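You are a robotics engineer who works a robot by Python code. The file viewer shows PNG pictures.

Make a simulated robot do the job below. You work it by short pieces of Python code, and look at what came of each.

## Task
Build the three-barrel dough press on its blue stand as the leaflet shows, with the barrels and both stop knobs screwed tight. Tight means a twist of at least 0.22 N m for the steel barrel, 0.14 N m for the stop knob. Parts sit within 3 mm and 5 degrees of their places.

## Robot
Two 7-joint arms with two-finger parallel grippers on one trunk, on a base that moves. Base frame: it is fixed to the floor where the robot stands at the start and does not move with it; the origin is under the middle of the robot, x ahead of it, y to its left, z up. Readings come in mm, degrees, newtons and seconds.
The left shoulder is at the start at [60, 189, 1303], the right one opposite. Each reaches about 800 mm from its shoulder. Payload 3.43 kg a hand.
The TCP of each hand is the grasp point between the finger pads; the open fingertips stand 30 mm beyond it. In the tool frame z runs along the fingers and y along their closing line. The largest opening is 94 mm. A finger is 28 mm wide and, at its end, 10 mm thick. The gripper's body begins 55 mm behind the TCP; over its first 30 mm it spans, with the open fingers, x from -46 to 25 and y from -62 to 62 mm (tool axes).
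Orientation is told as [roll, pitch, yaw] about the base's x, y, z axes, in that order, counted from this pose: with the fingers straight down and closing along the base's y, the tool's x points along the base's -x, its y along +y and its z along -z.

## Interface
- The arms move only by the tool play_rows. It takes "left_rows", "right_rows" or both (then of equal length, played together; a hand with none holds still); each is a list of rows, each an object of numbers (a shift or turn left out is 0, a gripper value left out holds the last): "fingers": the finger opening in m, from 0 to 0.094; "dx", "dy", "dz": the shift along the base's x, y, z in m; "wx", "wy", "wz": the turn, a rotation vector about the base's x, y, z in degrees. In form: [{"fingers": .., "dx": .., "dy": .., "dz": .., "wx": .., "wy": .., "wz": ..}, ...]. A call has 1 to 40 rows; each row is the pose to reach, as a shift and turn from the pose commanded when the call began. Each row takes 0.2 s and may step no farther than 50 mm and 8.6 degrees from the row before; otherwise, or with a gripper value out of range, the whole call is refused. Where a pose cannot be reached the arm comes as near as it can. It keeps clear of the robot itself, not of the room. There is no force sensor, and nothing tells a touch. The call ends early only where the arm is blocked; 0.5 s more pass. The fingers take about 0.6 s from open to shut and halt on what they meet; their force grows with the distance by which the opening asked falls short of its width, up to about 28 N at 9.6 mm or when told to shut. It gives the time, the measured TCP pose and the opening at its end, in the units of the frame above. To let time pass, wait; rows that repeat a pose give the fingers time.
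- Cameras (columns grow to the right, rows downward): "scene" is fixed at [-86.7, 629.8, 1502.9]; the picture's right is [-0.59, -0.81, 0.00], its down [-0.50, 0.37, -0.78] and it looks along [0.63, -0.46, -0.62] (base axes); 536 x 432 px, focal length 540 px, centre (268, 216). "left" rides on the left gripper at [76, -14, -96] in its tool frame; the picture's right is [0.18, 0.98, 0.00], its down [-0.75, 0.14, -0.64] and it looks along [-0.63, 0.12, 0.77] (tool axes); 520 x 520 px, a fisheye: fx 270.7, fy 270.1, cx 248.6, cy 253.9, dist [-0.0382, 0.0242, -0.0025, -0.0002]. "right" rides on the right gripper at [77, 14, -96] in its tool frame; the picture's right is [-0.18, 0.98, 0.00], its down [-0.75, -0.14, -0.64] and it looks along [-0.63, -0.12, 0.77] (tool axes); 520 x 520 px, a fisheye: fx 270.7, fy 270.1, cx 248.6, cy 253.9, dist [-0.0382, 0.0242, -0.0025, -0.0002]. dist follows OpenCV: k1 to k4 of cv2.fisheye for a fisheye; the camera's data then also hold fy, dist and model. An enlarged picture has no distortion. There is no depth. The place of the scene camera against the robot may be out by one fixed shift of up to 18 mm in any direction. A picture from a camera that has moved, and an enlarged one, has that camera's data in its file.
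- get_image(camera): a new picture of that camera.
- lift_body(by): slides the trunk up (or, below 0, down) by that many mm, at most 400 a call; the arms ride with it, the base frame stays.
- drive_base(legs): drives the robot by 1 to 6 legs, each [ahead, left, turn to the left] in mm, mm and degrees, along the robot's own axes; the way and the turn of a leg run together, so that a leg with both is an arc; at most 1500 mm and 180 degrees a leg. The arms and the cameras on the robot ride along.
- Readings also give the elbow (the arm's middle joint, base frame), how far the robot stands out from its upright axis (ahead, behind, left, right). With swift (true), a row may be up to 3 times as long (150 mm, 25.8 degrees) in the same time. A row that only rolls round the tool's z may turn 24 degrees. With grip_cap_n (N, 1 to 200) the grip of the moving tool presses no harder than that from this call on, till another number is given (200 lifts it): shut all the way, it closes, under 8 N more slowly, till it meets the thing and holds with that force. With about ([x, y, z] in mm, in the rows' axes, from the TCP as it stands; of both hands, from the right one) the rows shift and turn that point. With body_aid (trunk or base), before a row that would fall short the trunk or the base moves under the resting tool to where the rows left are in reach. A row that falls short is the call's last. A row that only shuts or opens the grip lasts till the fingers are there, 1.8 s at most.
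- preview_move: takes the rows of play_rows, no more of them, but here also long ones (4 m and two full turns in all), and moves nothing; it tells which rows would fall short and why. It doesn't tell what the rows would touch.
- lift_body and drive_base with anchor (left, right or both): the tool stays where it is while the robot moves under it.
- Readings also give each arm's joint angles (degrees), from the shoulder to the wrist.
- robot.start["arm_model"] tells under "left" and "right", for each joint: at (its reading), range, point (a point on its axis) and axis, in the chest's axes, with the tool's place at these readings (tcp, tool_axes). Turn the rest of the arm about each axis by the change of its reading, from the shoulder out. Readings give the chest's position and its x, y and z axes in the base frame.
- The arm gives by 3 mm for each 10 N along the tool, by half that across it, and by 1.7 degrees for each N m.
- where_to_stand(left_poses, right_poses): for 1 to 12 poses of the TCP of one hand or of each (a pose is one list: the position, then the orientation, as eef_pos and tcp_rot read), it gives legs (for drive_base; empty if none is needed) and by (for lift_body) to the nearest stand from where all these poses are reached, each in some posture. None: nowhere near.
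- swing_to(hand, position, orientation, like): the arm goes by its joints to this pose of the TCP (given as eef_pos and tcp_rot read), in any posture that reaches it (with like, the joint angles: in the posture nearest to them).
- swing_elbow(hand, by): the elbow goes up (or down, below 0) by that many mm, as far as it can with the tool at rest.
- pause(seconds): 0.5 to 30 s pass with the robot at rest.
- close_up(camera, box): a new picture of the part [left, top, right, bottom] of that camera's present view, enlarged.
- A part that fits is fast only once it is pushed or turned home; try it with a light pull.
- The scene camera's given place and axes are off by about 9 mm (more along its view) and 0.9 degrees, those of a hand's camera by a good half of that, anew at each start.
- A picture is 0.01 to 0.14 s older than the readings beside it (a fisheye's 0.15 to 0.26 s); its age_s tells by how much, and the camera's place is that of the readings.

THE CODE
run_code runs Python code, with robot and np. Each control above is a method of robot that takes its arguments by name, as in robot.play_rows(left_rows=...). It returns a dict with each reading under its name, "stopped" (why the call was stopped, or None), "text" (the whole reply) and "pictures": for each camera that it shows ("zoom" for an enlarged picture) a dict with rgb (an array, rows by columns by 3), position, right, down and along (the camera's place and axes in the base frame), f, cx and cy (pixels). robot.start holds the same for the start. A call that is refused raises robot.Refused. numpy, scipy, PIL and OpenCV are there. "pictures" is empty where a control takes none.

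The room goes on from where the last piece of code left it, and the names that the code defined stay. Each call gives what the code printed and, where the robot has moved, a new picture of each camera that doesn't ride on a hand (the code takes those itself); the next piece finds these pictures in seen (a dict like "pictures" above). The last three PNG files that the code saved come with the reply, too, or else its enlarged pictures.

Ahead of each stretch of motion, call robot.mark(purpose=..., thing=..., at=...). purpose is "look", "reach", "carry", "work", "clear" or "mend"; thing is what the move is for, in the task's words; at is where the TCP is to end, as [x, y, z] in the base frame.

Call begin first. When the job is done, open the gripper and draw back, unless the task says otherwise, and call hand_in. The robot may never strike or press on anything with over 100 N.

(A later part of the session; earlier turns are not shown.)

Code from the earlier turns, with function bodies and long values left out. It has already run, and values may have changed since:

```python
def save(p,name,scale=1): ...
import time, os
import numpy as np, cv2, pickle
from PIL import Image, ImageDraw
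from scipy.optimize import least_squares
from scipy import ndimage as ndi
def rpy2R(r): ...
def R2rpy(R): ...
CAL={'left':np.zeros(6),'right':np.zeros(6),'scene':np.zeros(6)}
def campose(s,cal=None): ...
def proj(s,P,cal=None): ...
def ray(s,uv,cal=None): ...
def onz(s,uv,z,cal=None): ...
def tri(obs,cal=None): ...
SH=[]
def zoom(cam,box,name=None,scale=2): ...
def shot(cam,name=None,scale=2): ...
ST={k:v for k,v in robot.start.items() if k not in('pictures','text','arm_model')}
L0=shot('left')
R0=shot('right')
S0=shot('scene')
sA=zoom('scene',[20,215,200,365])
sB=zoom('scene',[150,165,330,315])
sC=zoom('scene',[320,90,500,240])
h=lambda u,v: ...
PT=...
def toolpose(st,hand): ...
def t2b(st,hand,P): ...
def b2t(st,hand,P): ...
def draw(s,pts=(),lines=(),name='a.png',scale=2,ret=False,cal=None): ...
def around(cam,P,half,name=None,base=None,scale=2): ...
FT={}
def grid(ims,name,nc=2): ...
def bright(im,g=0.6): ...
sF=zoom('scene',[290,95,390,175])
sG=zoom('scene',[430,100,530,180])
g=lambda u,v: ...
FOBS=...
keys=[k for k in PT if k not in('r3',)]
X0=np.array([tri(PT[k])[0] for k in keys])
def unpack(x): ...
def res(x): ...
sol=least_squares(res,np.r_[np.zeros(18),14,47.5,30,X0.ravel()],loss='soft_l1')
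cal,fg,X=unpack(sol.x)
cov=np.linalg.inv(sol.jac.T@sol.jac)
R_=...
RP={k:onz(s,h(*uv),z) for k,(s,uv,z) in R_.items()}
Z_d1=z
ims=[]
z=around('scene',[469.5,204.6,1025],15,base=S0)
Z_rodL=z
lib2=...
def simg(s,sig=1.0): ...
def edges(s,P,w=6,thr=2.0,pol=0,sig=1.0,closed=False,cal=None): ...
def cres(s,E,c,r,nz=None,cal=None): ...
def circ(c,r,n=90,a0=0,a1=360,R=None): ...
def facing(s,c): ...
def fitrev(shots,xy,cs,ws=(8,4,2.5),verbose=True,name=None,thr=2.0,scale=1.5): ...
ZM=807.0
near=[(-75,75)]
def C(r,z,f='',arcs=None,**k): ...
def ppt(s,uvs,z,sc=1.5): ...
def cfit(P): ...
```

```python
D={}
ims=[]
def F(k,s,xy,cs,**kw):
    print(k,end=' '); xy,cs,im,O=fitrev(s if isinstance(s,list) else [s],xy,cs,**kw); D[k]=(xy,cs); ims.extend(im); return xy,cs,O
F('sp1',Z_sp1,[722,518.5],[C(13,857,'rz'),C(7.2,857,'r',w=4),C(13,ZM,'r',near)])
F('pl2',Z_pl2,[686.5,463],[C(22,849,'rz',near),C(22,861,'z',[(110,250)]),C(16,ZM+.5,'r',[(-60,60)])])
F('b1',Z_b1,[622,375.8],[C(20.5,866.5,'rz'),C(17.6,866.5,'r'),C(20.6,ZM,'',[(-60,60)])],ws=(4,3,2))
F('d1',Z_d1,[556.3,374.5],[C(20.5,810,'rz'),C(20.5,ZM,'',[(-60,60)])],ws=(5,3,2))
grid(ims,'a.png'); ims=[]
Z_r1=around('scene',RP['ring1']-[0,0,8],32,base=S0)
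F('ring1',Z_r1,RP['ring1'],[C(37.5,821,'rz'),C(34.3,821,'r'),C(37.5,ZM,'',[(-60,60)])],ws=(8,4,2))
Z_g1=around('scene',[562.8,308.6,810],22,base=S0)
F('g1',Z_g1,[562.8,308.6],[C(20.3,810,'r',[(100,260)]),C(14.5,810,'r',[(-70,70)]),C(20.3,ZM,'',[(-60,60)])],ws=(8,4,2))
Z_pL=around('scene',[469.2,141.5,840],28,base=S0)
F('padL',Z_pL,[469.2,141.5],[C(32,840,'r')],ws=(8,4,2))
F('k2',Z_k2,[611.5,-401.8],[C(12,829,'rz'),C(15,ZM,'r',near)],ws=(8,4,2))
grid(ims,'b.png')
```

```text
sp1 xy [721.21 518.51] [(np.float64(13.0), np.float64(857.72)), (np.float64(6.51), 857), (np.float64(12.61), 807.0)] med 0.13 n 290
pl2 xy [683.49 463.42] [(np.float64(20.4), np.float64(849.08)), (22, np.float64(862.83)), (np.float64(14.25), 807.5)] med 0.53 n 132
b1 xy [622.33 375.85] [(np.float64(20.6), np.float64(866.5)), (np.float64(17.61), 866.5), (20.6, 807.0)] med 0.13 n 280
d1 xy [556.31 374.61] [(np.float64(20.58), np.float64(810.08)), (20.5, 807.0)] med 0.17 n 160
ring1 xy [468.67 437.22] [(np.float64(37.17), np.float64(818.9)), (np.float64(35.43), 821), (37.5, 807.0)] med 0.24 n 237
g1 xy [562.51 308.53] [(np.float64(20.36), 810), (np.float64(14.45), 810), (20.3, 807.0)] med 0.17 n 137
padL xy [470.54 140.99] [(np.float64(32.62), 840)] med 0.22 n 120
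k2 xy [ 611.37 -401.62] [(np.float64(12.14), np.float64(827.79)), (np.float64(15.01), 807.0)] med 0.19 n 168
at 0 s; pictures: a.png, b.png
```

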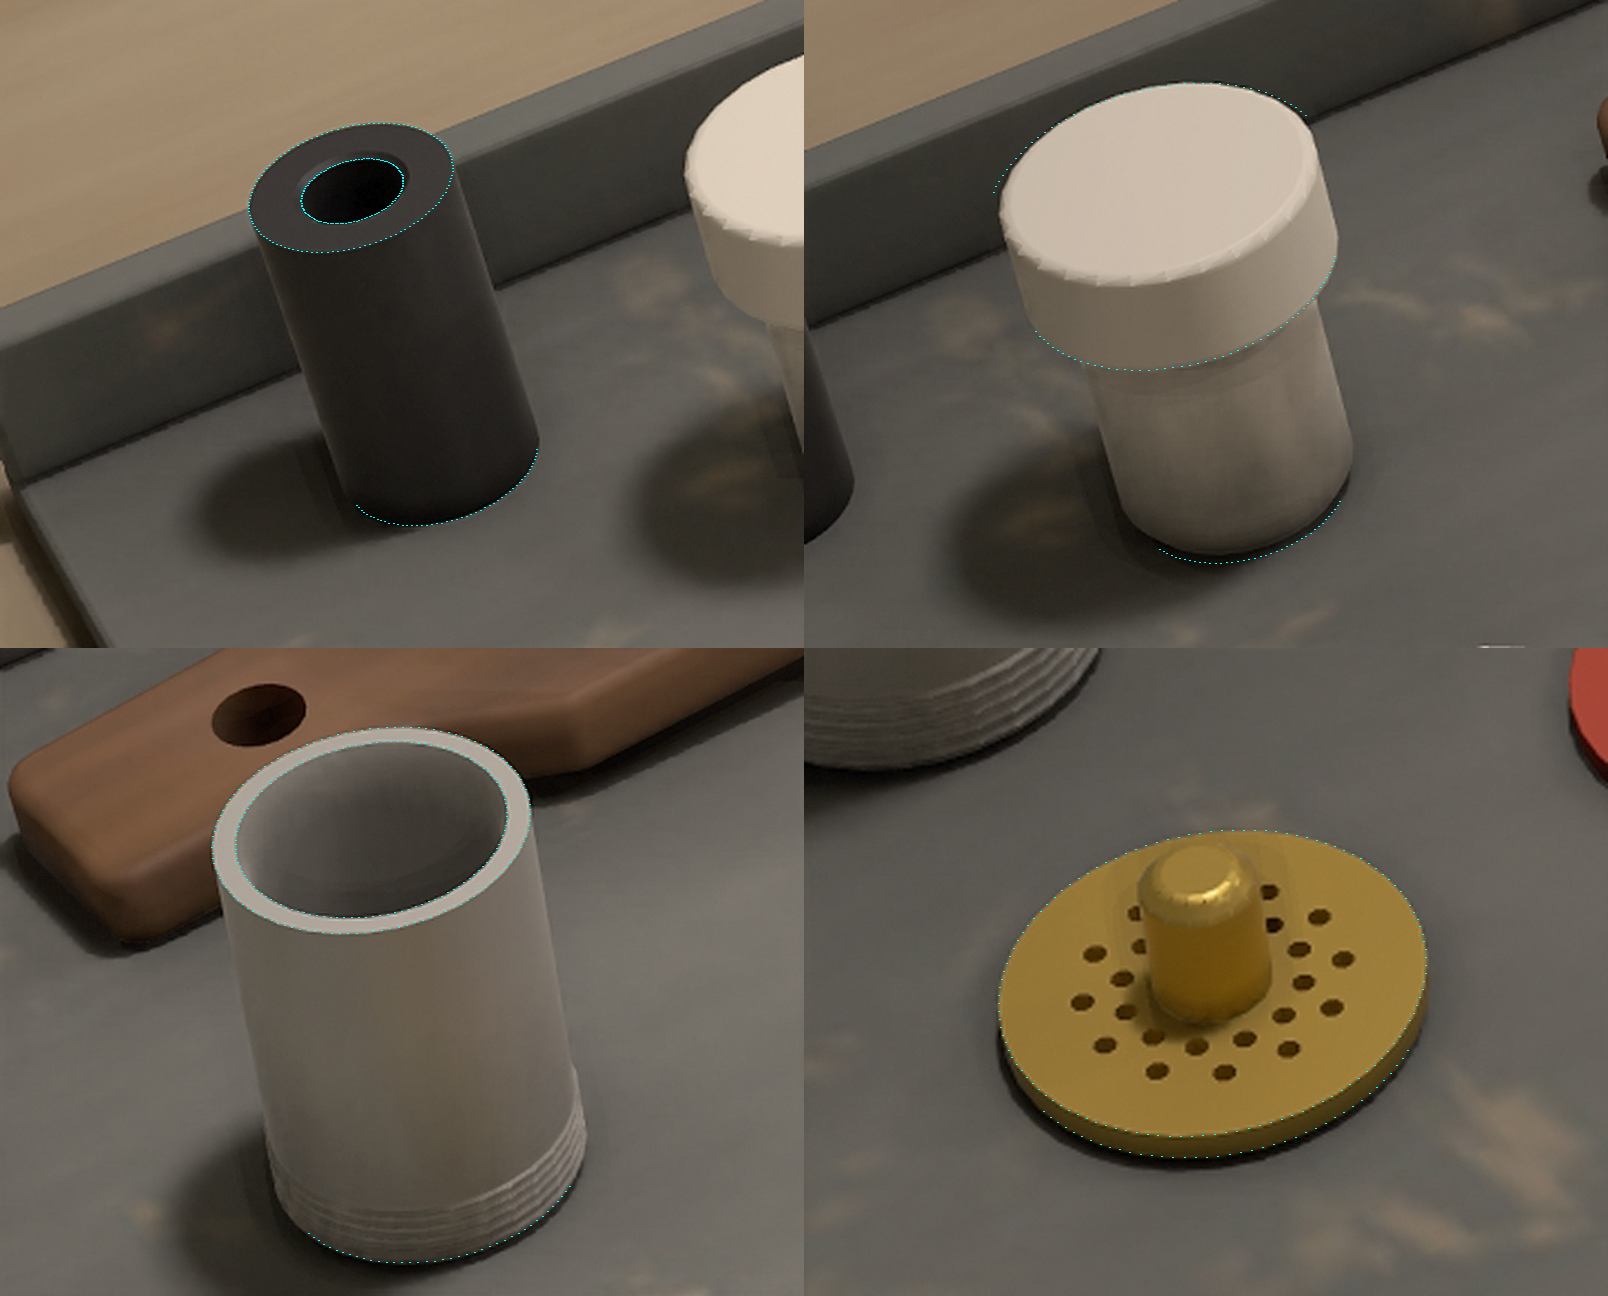

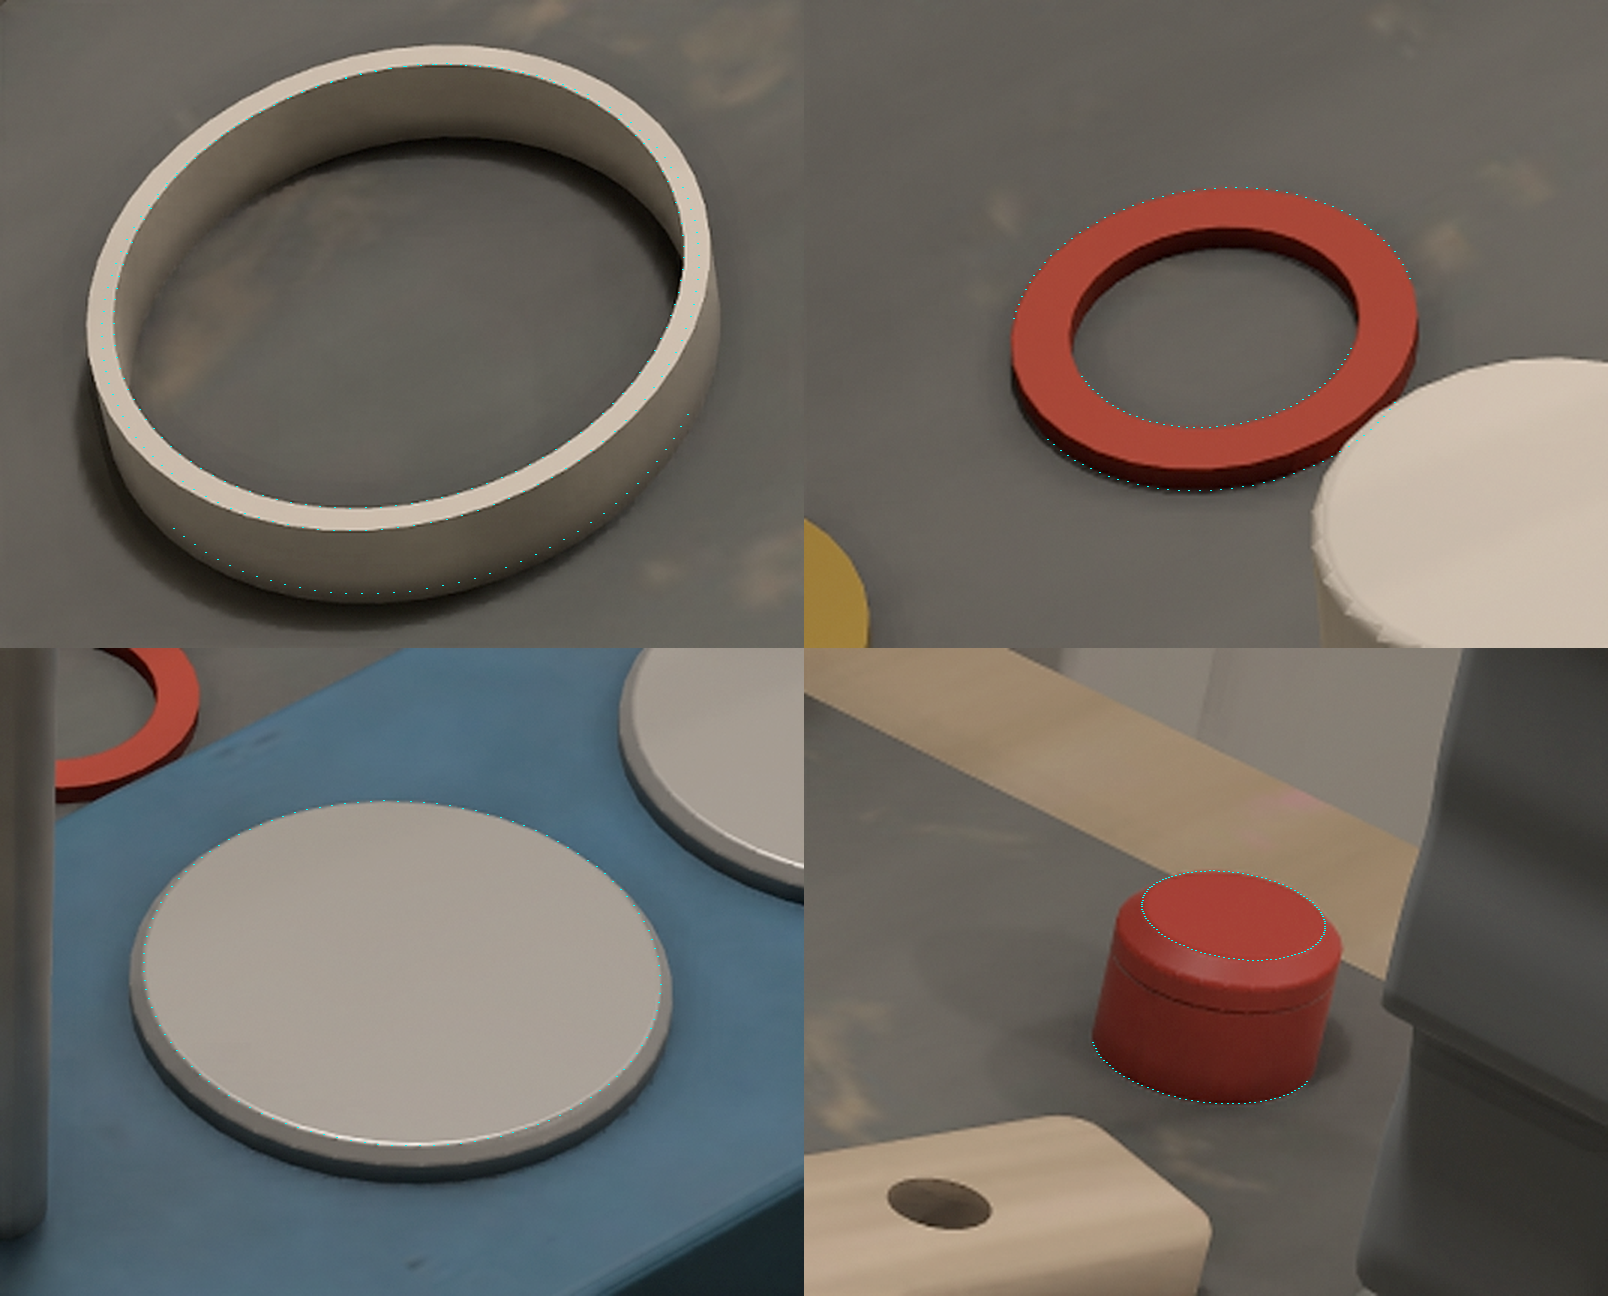

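```python
zb1=zoom('left',[140,0,300,160]); zb2=zoom('right',[180,0,340,160])
grid([bright(draw(z,ret=True,scale=1.5)) for z in(zb1,zb2)],'a.png')
sH=zoom('scene',[280,0,460,145]); sI=zoom('scene',[400,0,536,110]); sJ=zoom('scene',[300,200,536,390]);
grid([bright(draw(z,ret=True,scale=1.5)) for z in(sH,sI)],'b.png')
bright(draw(sJ,ret=True,scale=2)).save('c.png')
for uv in [(160,20),(175,38),(215,44),(255,44),(272,20)]: print('L',[onz(L0,np.array(uv,float),z).round(0) for z in(100,200,300)])
for uv in [(203,35),(220,60),(265,59),(315,48),(327,20)]: print('R',[onz(R0,np.array(uv,float),z).round(0) for z in(100,200,300)])
for uv in [(200,115),(300,130),(437,173)]: print('mat edge',onz(L0,np.array(uv,float),807))
for uv in [(200,108),(300,120),(447,173)]: print('table edge',onz(L0,np.array(uv,float),790))
```

```text
L [array([ 127., -227.,  100.]), array([ 142., -194.,  200.]), array([ 158., -160.,  300.])]
L [array([ 207., -153.,  100.]), array([ 215., -127.,  200.]), array([ 224., -100.,  300.])]
L [array([222.,  10., 100.]), array([229.,  22., 200.]), array([236.,  35., 300.])]
L [array([199., 163., 100.]), array([208., 162., 200.]), array([217., 161., 300.])]
L [array([ 81., 207., 100.]), array([100., 202., 200.]), array([120., 198., 300.])]
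R [array([  92., -213.,  100.]), array([ 108., -201.,  200.]), array([ 124., -189.,  300.])]
R [array([ 206., -174.,  100.]), array([ 212., -165.,  200.]), array([ 217., -157.,  300.])]
R [array([234., -13., 100.]), array([236., -20., 200.]), array([239., -27., 300.])]
R [array([208., 177., 100.]), array([213., 152., 200.]), array([218., 127., 300.])]
R [array([ 94., 240., 100.]), array([110., 209., 200.]), array([126., 178., 300.])]
mat edge [391.02  92.11 807.  ]
mat edge [388.   253.37 807.  ]
mat edge [383.02 554.62 807.  ]
table edge [382.3   88.24 790.  ]
table edge [373.95 253.02 790.  ]
table edge [376.69 598.62 790.  ]
at 0 s; pictures: a.png, b.png, c.png
```

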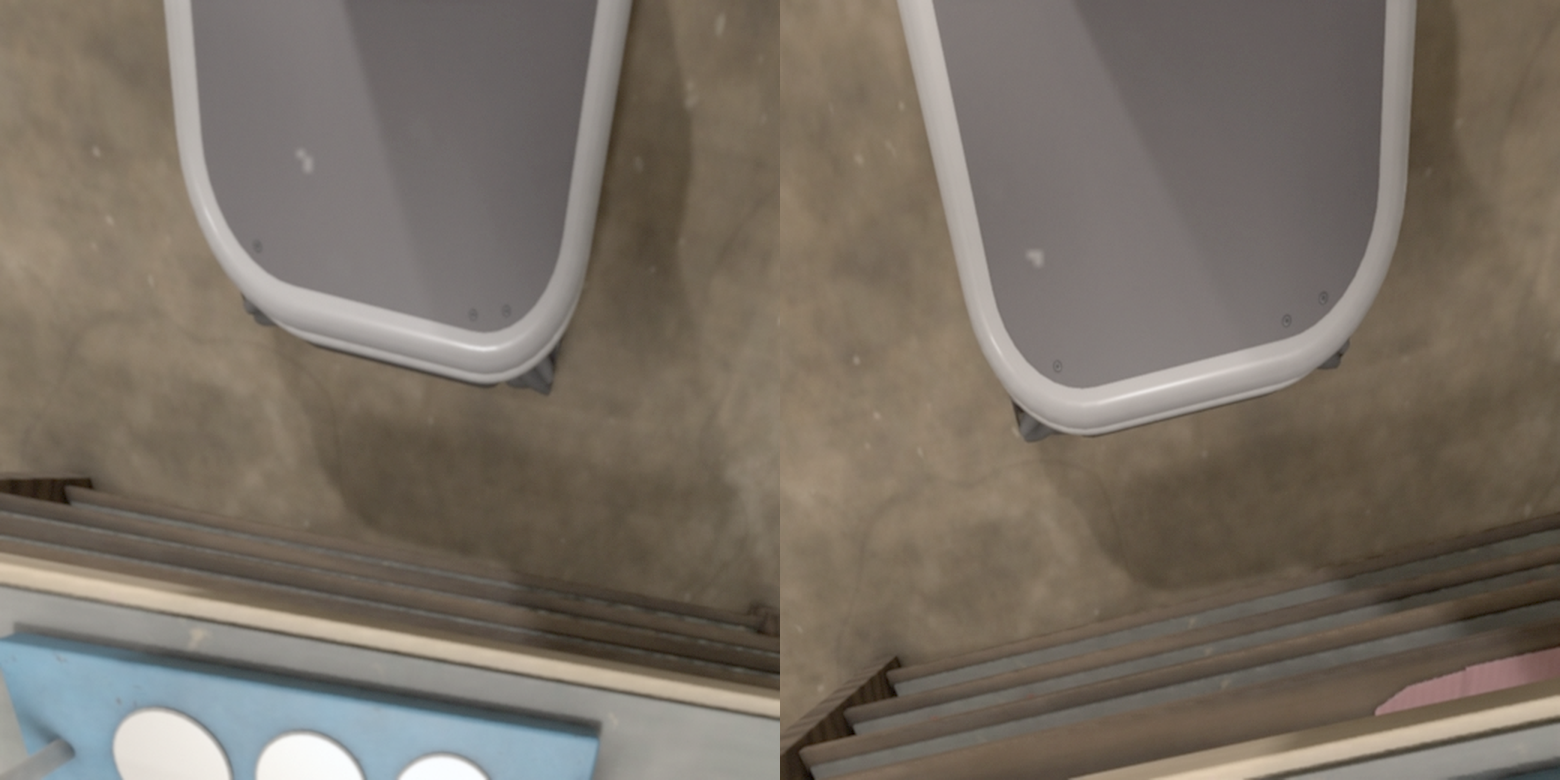

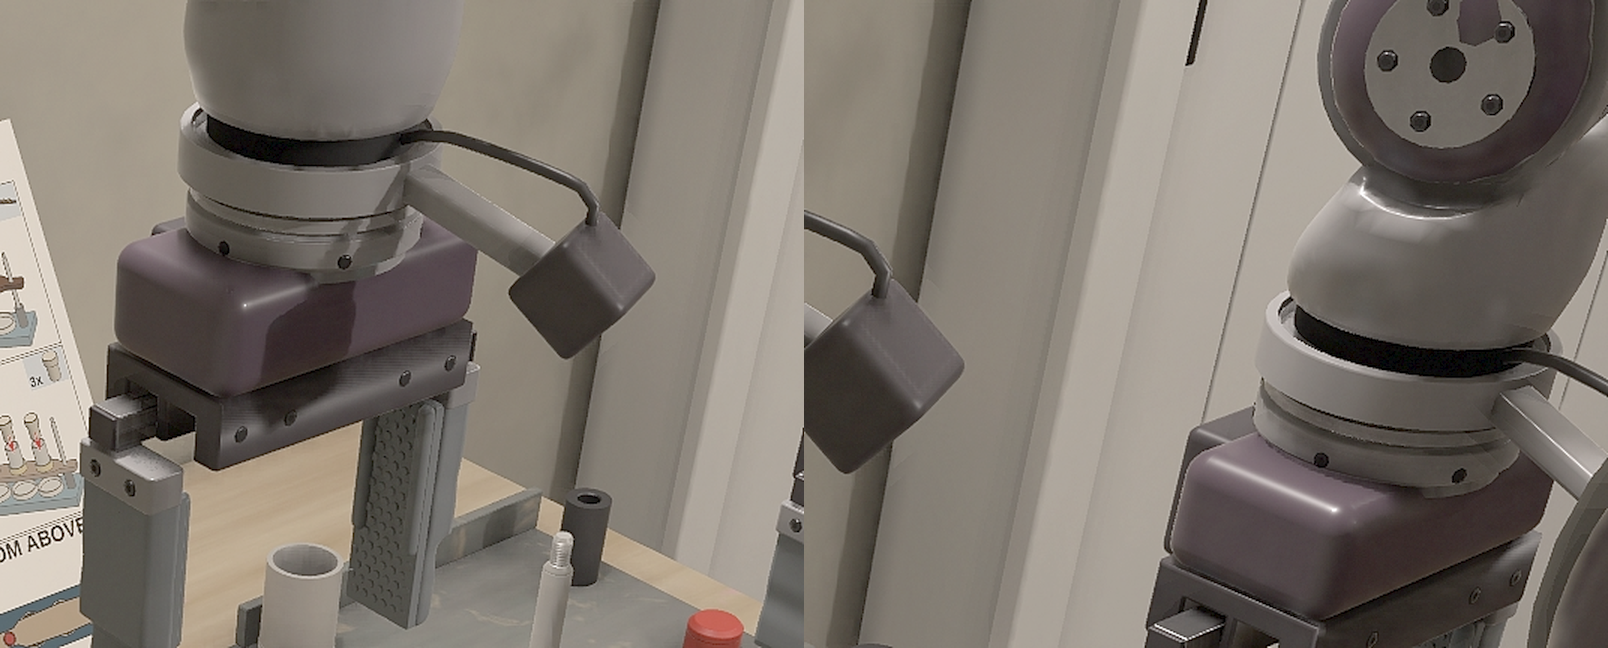

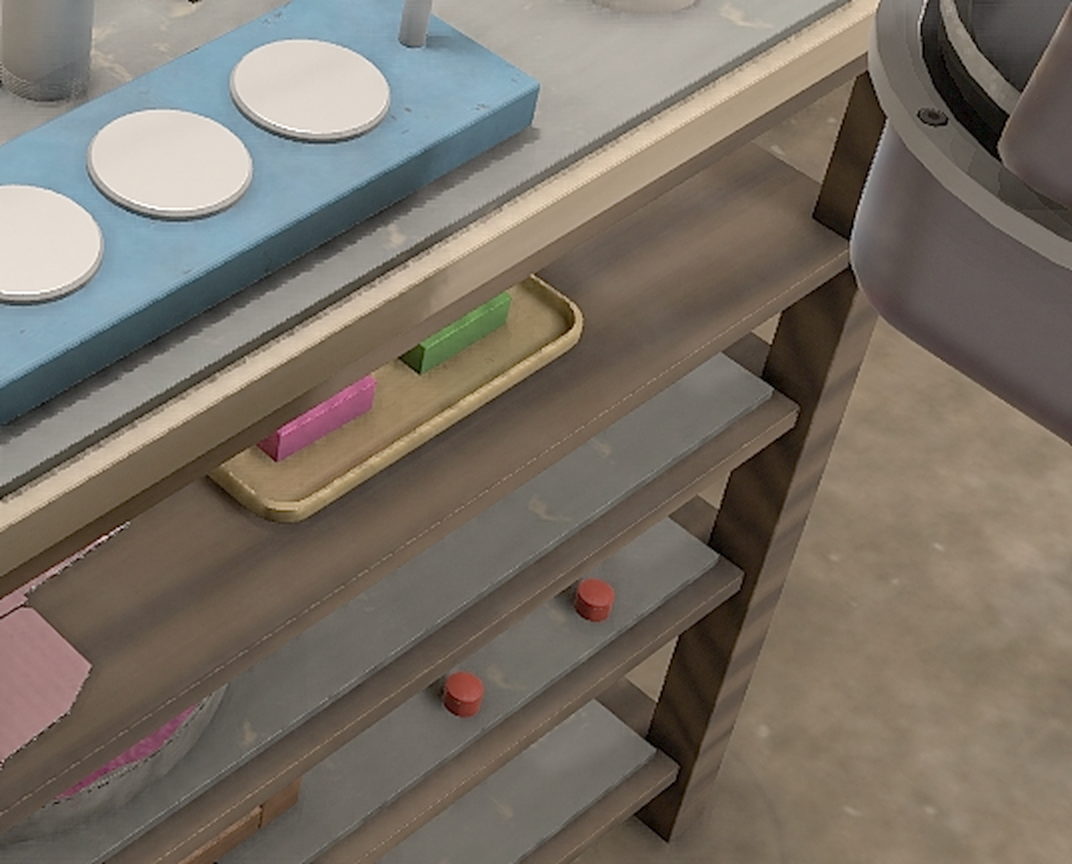

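```python
CLS={'ring':[(38.5,14,1),(35.4,14,-1)],'gask':[(20.35,3,1),(14.45,3,-1)],'die':[(20.55,3,1)],'bar':[(20.6,59.6,1),(17.6,59.6,-1)],
'sp':[(13,50.5,0)],'pad':[(32.6,33,1)],'knob':[(12.1,20.8,1)],'rod':[(2.9,228,1)],'pl':[(19.5,55.7,1)]}
OB={'ring1':['ring',467.7,437.6],'ring2':['ring',587.5,472.9],'ring3':['ring',480.3,-244.5],
'g1':['gask',562.5,308.5],'g2':['gask',569,122.2],'g3':['gask',739.5,-131.5],
'd1':['die',556.3,374.6],'d2':['die',589.6,222],'d3':['die',633,148],
'b1':['bar',622.3,375.85],'b2':['bar',579.3,37.9],'b3':['bar',744.7,-212.8],
'sp1':['sp',721.2,518.5],'sp2':['sp',715.6,-405.5],'padL':['pad',470.5,141],'padM':['pad',471.8,58.5],'padR':['pad',473.2,-24],
'k1':['knob',736,-0.5],'k2':['knob',611.4,-401.6],'rodL':['rod',469.5,204.6],'rodR':['rod',475.1,-86.3],
'pl1':['pl',474.3,320.4],'pl2':['pl',684.7,462.5],'pl3':['pl',503.6,-394.2]}
def otop(k): 
    c=CLS[OB[k][0]][0]; return np.array([OB[k][1],OB[k][2],ZM+c[1]+(OB[k][3] if len(OB[k])>3 else 0)])
def zoomat(cam,P,rad,base,name=None,minhalf=None):
    R,p=campose(base); d=np.asarray(P,float)-p; 
    a=np.cross(d,[0.01,0.02,1]); a/=np.linalg.norm(a); b=np.cross(d,a); b/=np.linalg.norm(b)
    t=np.linspace(0,6.28,16); uv=proj(base,np.asarray(P,float)+rad*(np.outer(np.cos(t),a)+np.outer(np.sin(t),b)))
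    H,W=base['rgb'].shape[:2]; c=(uv.max(0)+uv.min(0))/2; e=(uv.max(0)-uv.min(0))/2
    hx=max(e[0],e[1]*W/H,minhalf or W/12); hx=min(hx,W/2); hy=hx*H/W
    u=np.clip(c[0],hx,W-hx); v=np.clip(c[1],hy,H-hy)
    return zoom(cam,[u-hx,v-hy,u+hx,v+hy],name)
OS={}   # object -> list of shots
def handmask(s,P):
    """True where the hand itself hides the points P from its own camera"""
    if s['cam']=='scene': return np.zeros(len(P),bool)
    hand=s['cam']; st=s['st']; c=b2t(st,hand,campose(s)[1]); Q=b2t(st,hand,P); w=st[hand+'_width']/2
    boxes=[([-15,w-1,0],[15,w+11,31]),([-15,-w-11,0],[15,-w+1,31]),([-15.5,w-2,-60],[15.5,w+17,8]),([-15.5,-w-17,-60],[15.5,-w+2,8]),([-26,-56,-110],[24,56,-54])]
    m=np.zeros(len(P),bool); d=Q-c
    for lo,hi in boxes:
        with np.errstate(all='ignore'):
            t1=(np.array(lo)-c)/d; t2=(np.array(hi)-c)/d
        tn=np.minimum(t1,t2).max(1); tf=np.maximum(t1,t2).min(1); m|=(tn<tf)&(tn<1)&(tf>0)
    return m
def visible(base,k):
    P=circ(otop(k),CLS[OB[k][0]][0][0],24); uv=proj(base,P)
    ok=~handmask(base,P)
    if base['cam']!='scene': ok&=np.hypot(uv[:,0]-base['cx'],uv[:,1]-base['cy'])<250
    ok&=(uv[:,0]>3)&(uv[:,1]>3)&(uv[:,0]<base['rgb'].shape[1]-3)&(uv[:,1]<base['rgb'].shape[0]-3)
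    return ok.mean()
def survey(cam,ks,base=None,minvis=.5,maxd=2000):
    base=base or shot(cam); got=[]
    for k in ks:
        if visible(base,k)>=minvis and np.linalg.norm(otop(k)-campose(base)[1])<maxd:
            z=zoomat(cam,otop(k),CLS[OB[k][0]][0][0]+10,base); OS.setdefault(k,[]).append(z); got.append(k)
    return got
for cam,b in(('scene',S0),('left',L0),('right',R0)): print(cam,survey(cam,list(OB),b))
def show(ks,cam,name,idx=-1,sc=.75,nc=4):
    ims=[]
    for k in ks:
        ss=[s for s in OS.get(k,[]) if s['cam']==cam]
        if not ss: continue
        s=ss[idx]; o=OB[k]; dz=o[3] if len(o)>3 else 0
        im=bright(draw(s,lines=[circ([o[1],o[2],ZM+hh+dz],r) for r,hh,p in CLS[o[0]]],ret=True,scale=sc),.8); ImageDraw.Draw(im).text((4,4),k,fill=(255,255,0)); ims.append(im)
    if ims: grid(ims,name,nc)
show(OB,'scene','a.png',sc=.6,nc=5);show(OB,'left','b.png',sc=.6,nc=5);show(OB,'right','c.png',sc=.6,nc=5)
```

```text
scene ['ring1', 'ring2', 'ring3', 'g1', 'g2', 'g3', 'd1', 'd2', 'd3', 'b1', 'b2', 'b3', 'sp1', 'sp2', 'padL', 'padM', 'padR', 'k1', 'k2', 'rodL', 'rodR', 'pl1', 'pl2', 'pl3']
left ['ring1', 'ring3', 'g1', 'g2', 'd2', 'd3', 'b3', 'sp2', 'padL', 'padM', 'padR', 'rodL', 'rodR', 'pl1']
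right ['ring3', 'g1', 'd1', 'd2', 'b1', 'padL', 'padR']
at 0 s; pictures: a.png, b.png, c.png
```

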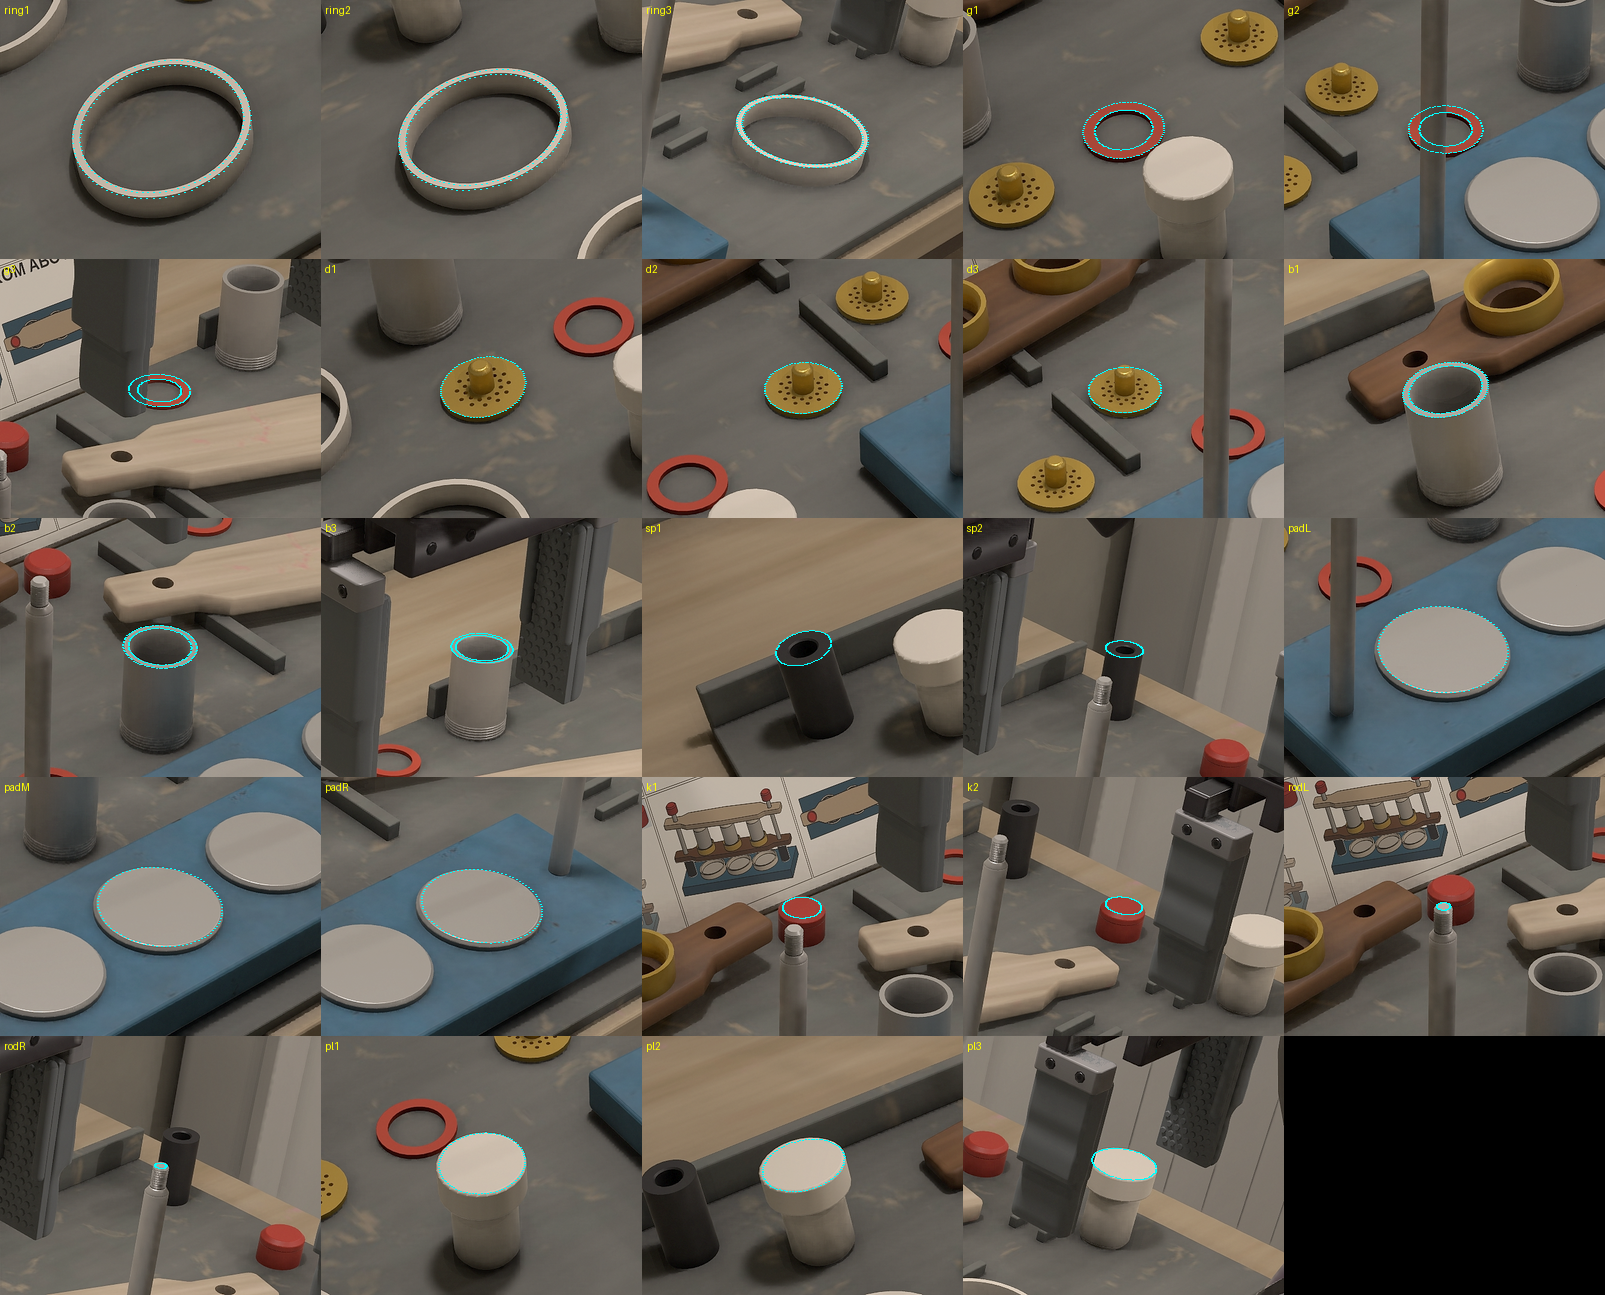

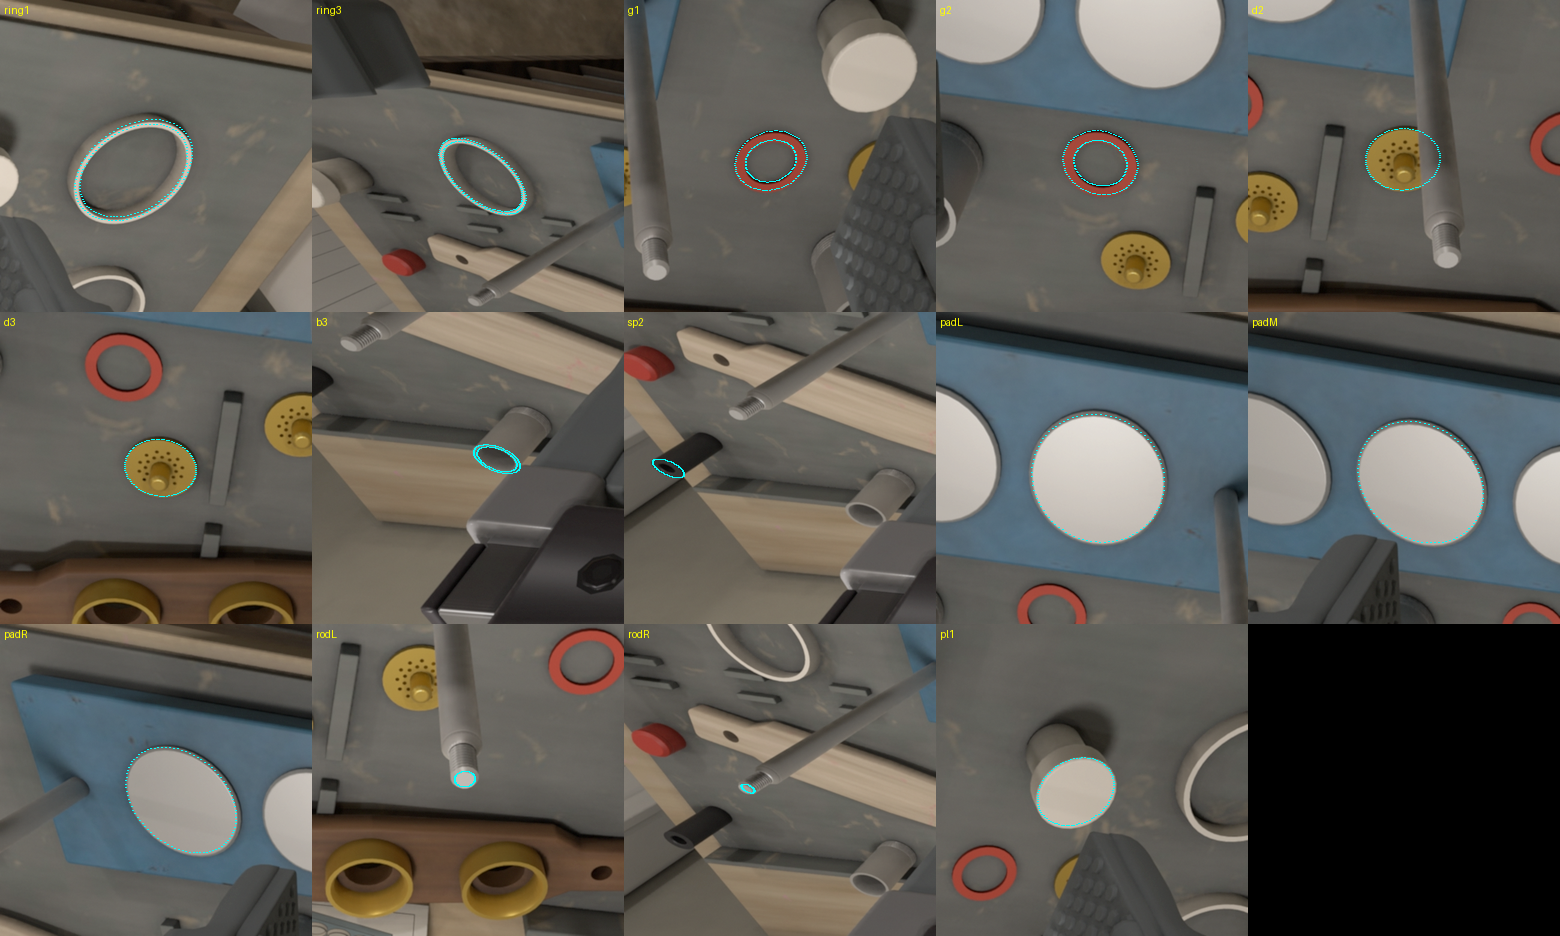

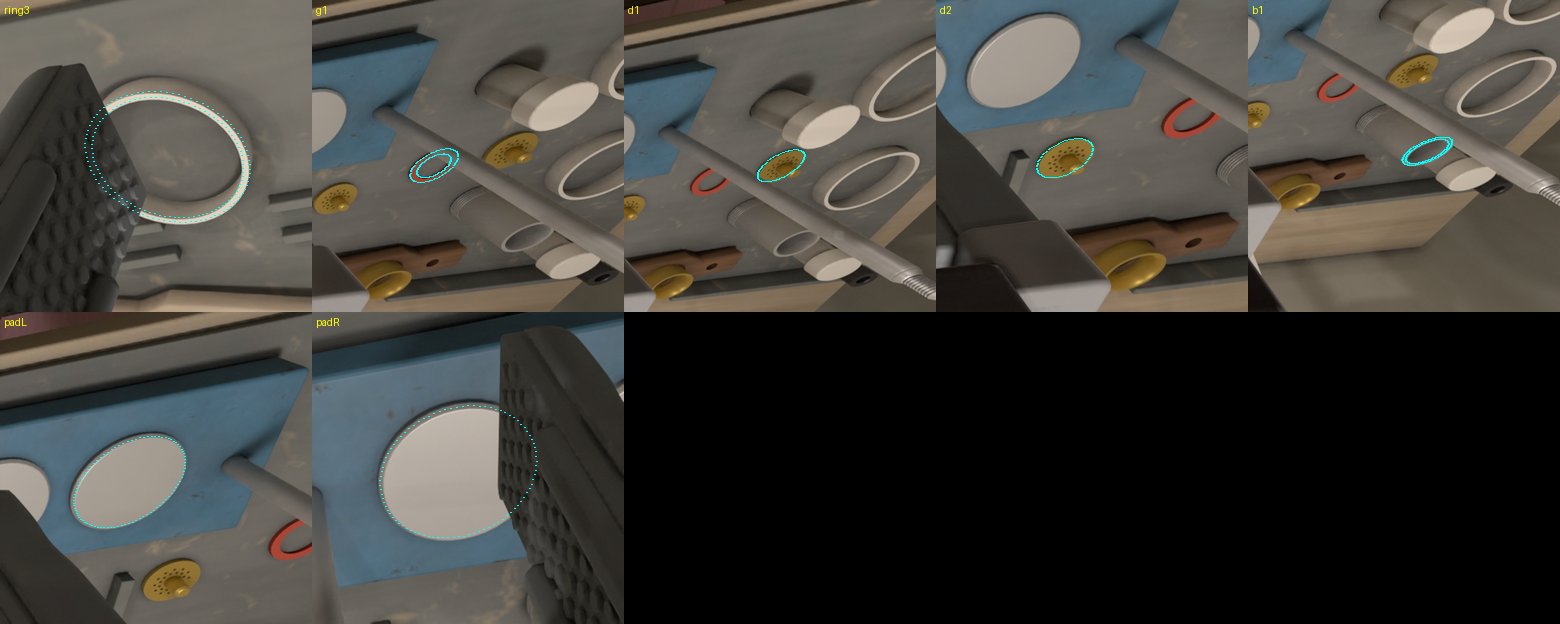

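```python
for s in SH: s['cx']-=.5; s['cy']-=.5
def _wrap(p,cam,box=None):
    z=dict(p); z['cam']=cam; z['box']=box; z['id']=len(SH); z['st']=dict(ST); z['cx']-=.5; z['cy']-=.5; z['stop']=STOP; SH.append(z); return z
STOP=0
for s in SH: s['stop']=0
def zoom(cam,box,name=None,scale=2):
    z=_wrap(robot.close_up(camera=cam,box=[int(round(b)) for b in box])['pictures']['zoom'],cam,box)
    if name: save(z,name,scale)
    return z
def shot(cam,name=None,scale=2):
    z=_wrap(robot.get_image(camera=cam)['pictures'][cam],cam)
    if name: save(z,name,scale)
    return z
lib3=r'''
ADJ={}
def campose(s,cal=None):
    if '_R' not in s:
        R=np.array([s['right'],s['down'],s['along']],float).T
        u,_,vt=np.linalg.svd(R); s['_R']=u@vt
    R=s['_R']; cal=cal or CAL; c=cal[s['cam']]
    p=np.array(s['position'],float)+R@c[3:6]
    R=R@cv2.Rodrigues(np.radians(c[:3]))[0]
    a=cal.get('adj',ADJ.get((s['cam'],s['stop'])))
    if a is not None and s['cam']!='scene':
        R=cv2.Rodrigues(np.radians(a[:3]))[0]@R; p=p+a[3:]
    return R,p
BIAS={'left':0.,'right':0.,'scene':0.}
BAD=set()
def obj_edges(k,s,w,n=72):
    o=OB[k]; dz=o[3] if len(o)>3 else 0; out=[]
    for i,(r,hh,pol) in enumerate(CLS[o[0]]):
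        P=circ([o[1],o[2],ZM+hh+dz],r,n); m=handmask(s,P); uv=proj(s,P)
        E=edges(s,P,w,1.5,pol)
        if not len(E): continue
        j=np.linalg.norm(E[:,None]-uv[None],axis=2).argmin(1); E=E[~m[j]]
        if len(E)>=14: out.append((i,E))
    return out
def BA(w=3,ks=None,iters=4,freecal=True,sadj=(.03,.15),verbose=True,re=True,freecls=True):
    global ZM
    ks=ks or [k for k in OB if k in OS]; blocks=[]
    for k in ks:
        for s in OS[k]:
            if (k,s['id']) in BAD: continue
            ck=('E',k)
            if re or ck not in s: s[ck]=obj_edges(k,s,w)
            for i,E in s[ck]: blocks.append((k,s,i,E))
    V={}; PR={}
    def add(n,v,p0=None,sg=None): 
        V[n]=np.array(v,float).reshape(-1); PR[n]=(np.array(v if p0 is None else p0,float).reshape(-1),np.ones(len(V[n]))*sg)
    tiny=1e-4
    for c,sr,sp in(('left',.4,4),('right',.4,4),('scene',.7,12)):
        if freecal: add(c,CAL[c],np.zeros(6),np.array([sr]*3+[sp]*3)); add('b'+c,BIAS[c],0,.5)
        else: add(c,CAL[c],None,tiny); add('b'+c,BIAS[c],None,tiny)
    add('ZM',ZM,None,20 if freecal else tiny); add('fg',FG,[14,47.5,30],np.array([.5,1,.3]))
    for k,s,i,E in blocks:
        o=OB[k]; add(k,o[1:3],None,20); add(('z',k),o[3] if len(o)>3 else 0,None,FREEZ.get(k,tiny))
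        c=CLS[o[0]]; add((o[0],'r',i),c[i][0],None,2 if freecls else tiny); add((o[0],'h'),c[0][1],HPRI.get(o[0],(c[0][1],3))[0] if freecls else None,HPRI.get(o[0],(0,3))[1] if freecls else tiny)
        a=(s['cam'],s['stop']); add(a,ADJ.get(a,np.zeros(6)),np.zeros(6),np.array([sadj[0]]*3+[sadj[1]]*3) if s['cam']!='scene' else tiny)
    idx={};n=0
    for k in V: idx[k]=np.arange(n,n+len(V[k])); n+=len(V[k])
    x=np.concatenate(list(V.values())); p0=np.concatenate([PR[k][0] for k in V]); sg=np.concatenate([PR[k][1] for k in V])
    def fb(b,v):
        k,s,i,E=b; cal={s['cam']:v[:6],'adj':v[6:12]}
        return cres(s,E,[v[12],v[13],v[14]+v[15]+v[16]],v[17],cal=cal)-v[18]*CLS[OB[k][0]][i][2]
    def ib(b):
        k,s,i,E=b; c=OB[k][0]
        return np.concatenate([idx[s['cam']],idx[(s['cam'],s['stop'])],idx[k],idx['ZM'],idx[(c,'h')],idx[('z',k)],idx[(c,'r',i)],idx['b'+s['cam']]])
    def ff(f,v):
        s,hand,sx,sy,uv=f
        return proj(s,t2b(s['st'],hand,np.array([sx,sy,1])*v[6:9]),{s['cam']:v[:6],'adj':np.zeros(6)})-uv
    for it in range(iters):
        H=np.diag(1/sg**2); gr=(x-p0)/sg**2; rep=[]
        def acc(f,ii,wfun):
            v=x[ii]; r=f(v); J=np.zeros((len(r),len(ii)))
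            for j in range(len(ii)):
                if sg[ii[j]]<=tiny: continue
                u=v.copy(); u[j]+=1e-3; J[:,j]=(f(u)-r)/1e-3
            W=wfun(r); H[np.ix_(ii,ii)]+=J.T@(J*W[:,None]); gr[ii]+=J.T@(W*r); return r
        for b in blocks:
            sc=max(.5,w/4*(.6**it))
            r=acc(lambda v:fb(b,v),ib(b),lambda r:1/(1+(r/sc)**2)/(.25**2*36)); rep.append((b[0],b[1]['cam'],b[1]['id'],b[2],len(r),round(float(np.median(abs(r))),2)))
        if freecal:
            for f in FOBS: acc(lambda v:ff(f,v),np.r_[idx[f[0]['cam']],idx['fg']],lambda r:np.ones(2)/9)
        x=x-np.linalg.solve(H,gr)
    sd=np.sqrt(np.diag(np.linalg.inv(H)))
    for c in BIAS: CAL[c]=x[idx[c]]; BIAS[c]=x[idx['b'+c]][0]
    ZM=x[idx['ZM']][0]; FG[:]=x[idx['fg']]
    for k,s,i,E in blocks:
        o=OB[k]; o[1:3]=list(x[idx[k]]); 
        if len(o)>3: o[3]=x[idx[('z',k)]][0]
        c=CLS[o[0]]; c[i]=(x[idx[(o[0],'r',i)]][0],x[idx[(o[0],'h')]][0],c[i][2]); a=(s['cam'],s['stop'])
        if s['cam']!='scene': ADJ[a]=x[idx[a]]
    for c in CLS.values():
        for i in range(1,len(c)): c[i]=(c[i][0],c[0][1],c[i][2])
    if verbose:
        if freecal:
            for c in BIAS: print(c,CAL[c],'+-',sd[idx[c]],'bias',round(BIAS[c],2))
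            print('ZM',round(ZM,2),sd[idx['ZM']],'fg',FG); print({k:np.array(v)[:,:2].round(2).tolist() for k,v in CLS.items()})
        print({k:np.round(OB[k][1:],2).tolist() for k in ks if k in idx})
        print('median',np.median([r[-1] for r in rep]),'worst',sorted(rep,key=lambda r:-r[-1])[:8])
    return rep
'''
open('lib3.py','w').write(lib3); exec(lib3)
FG=np.array([13.6,47.6,29.9]); FREEZ={}; HPRI={'gask':(3,.1),'die':(3,.1)}
CLS['ring']=[(38.5,15,1),(35.4,15,-1)]
t0=time.time(); BA(5,verbose=False); BA(3,verbose=False); rep=BA(2.5); print(time.time()-t0,ADJ)
show(OB,'left','b.png',sc=.6,nc=5);show(OB,'right','c.png',sc=.6,nc=5)
```

```text
left [-0.17 -0.21  0.48  0.37 -0.7   0.4 ] +- [0.07 0.07 0.06 0.22 0.31 0.75] bias -0.4
right [ 0.28  0.56  0.15  3.13 -0.4   7.86] +- [0.08 0.07 0.07 0.24 0.36 0.8 ] bias -0.37
scene [ 0.7  -0.05 -0.18  4.76  3.34 14.71] +- [0.05 0.07 0.06 1.04 0.73 1.3 ] bias -0.26
ZM 809.03 [1.02] fg [13.55 47.58 29.95]
{'ring': [[38.34, 13.92], [35.21, 13.92]], 'gask': [[20.11, 2.76], [14.5, 2.76]], 'die': [[20.32, 3.24]], 'bar': [[20.32, 59.43], [17.55, 59.43]], 'sp': [[12.89, 50.3]], 'pad': [[32.33, 32.45]], 'knob': [[11.64, 20.74]], 'rod': [[2.91, 226.57]], 'pl': [[20.26, 54.73]]}
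{'ring1': [468.07, 434.86], 'ring2': [586.95, 469.4], 'ring3': [479.33, -244.47], 'g1': [561.36, 306.45], 'g2': [567.56, 121.16], 'g3': [736.92, -133.75], 'd1': [554.77, 372.48], 'd2': [587.17, 220.75], 'd3': [630.09, 147.0], 'b1': [620.05, 373.63], 'b2': [577.29, 36.7], 'b3': [740.21, -212.71], 'sp1': [718.61, 514.82], 'sp2': [712.39, -406.02], 'padL': [469.8, 140.13], 'padM': [471.47, 58.32], 'padR': [473.11, -23.59], 'k1': [734.12, -2.4], 'k2': [609.54, -401.89], 'rodL': [468.69, 204.13], 'rodR': [474.64, -87.36], 'pl1': [473.6, 319.1], 'pl2': [683.48, 459.46], 'pl3': [502.4, -394.53]}
median 0.13 worst [('pl3', 'scene', 57, 0, 70, 0.67), ('padL', 'left', 66, 0, 72, 0.46), ('k1', 'scene', 51, 0, 65, 0.45), ('g1', 'right', 73, 1, 53, 0.43), ('g1', 'right', 73, 0, 63, 0.39), ('padR', 'scene', 50, 0, 72, 0.31), ('d2', 'left', 62, 0, 63, 0.3), ('pl2', 'scene', 56, 0, 72, 0.29)]
5.671363115310669 {('left', 0): array([ 0.01,  0.  , -0.01, -0.  ,  0.04, -0.04]), ('right', 0): array([-0.  , -0.  ,  0.  ,  0.01, -0.02,  0.03])}
at 0 s; pictures: b.png, c.png
```

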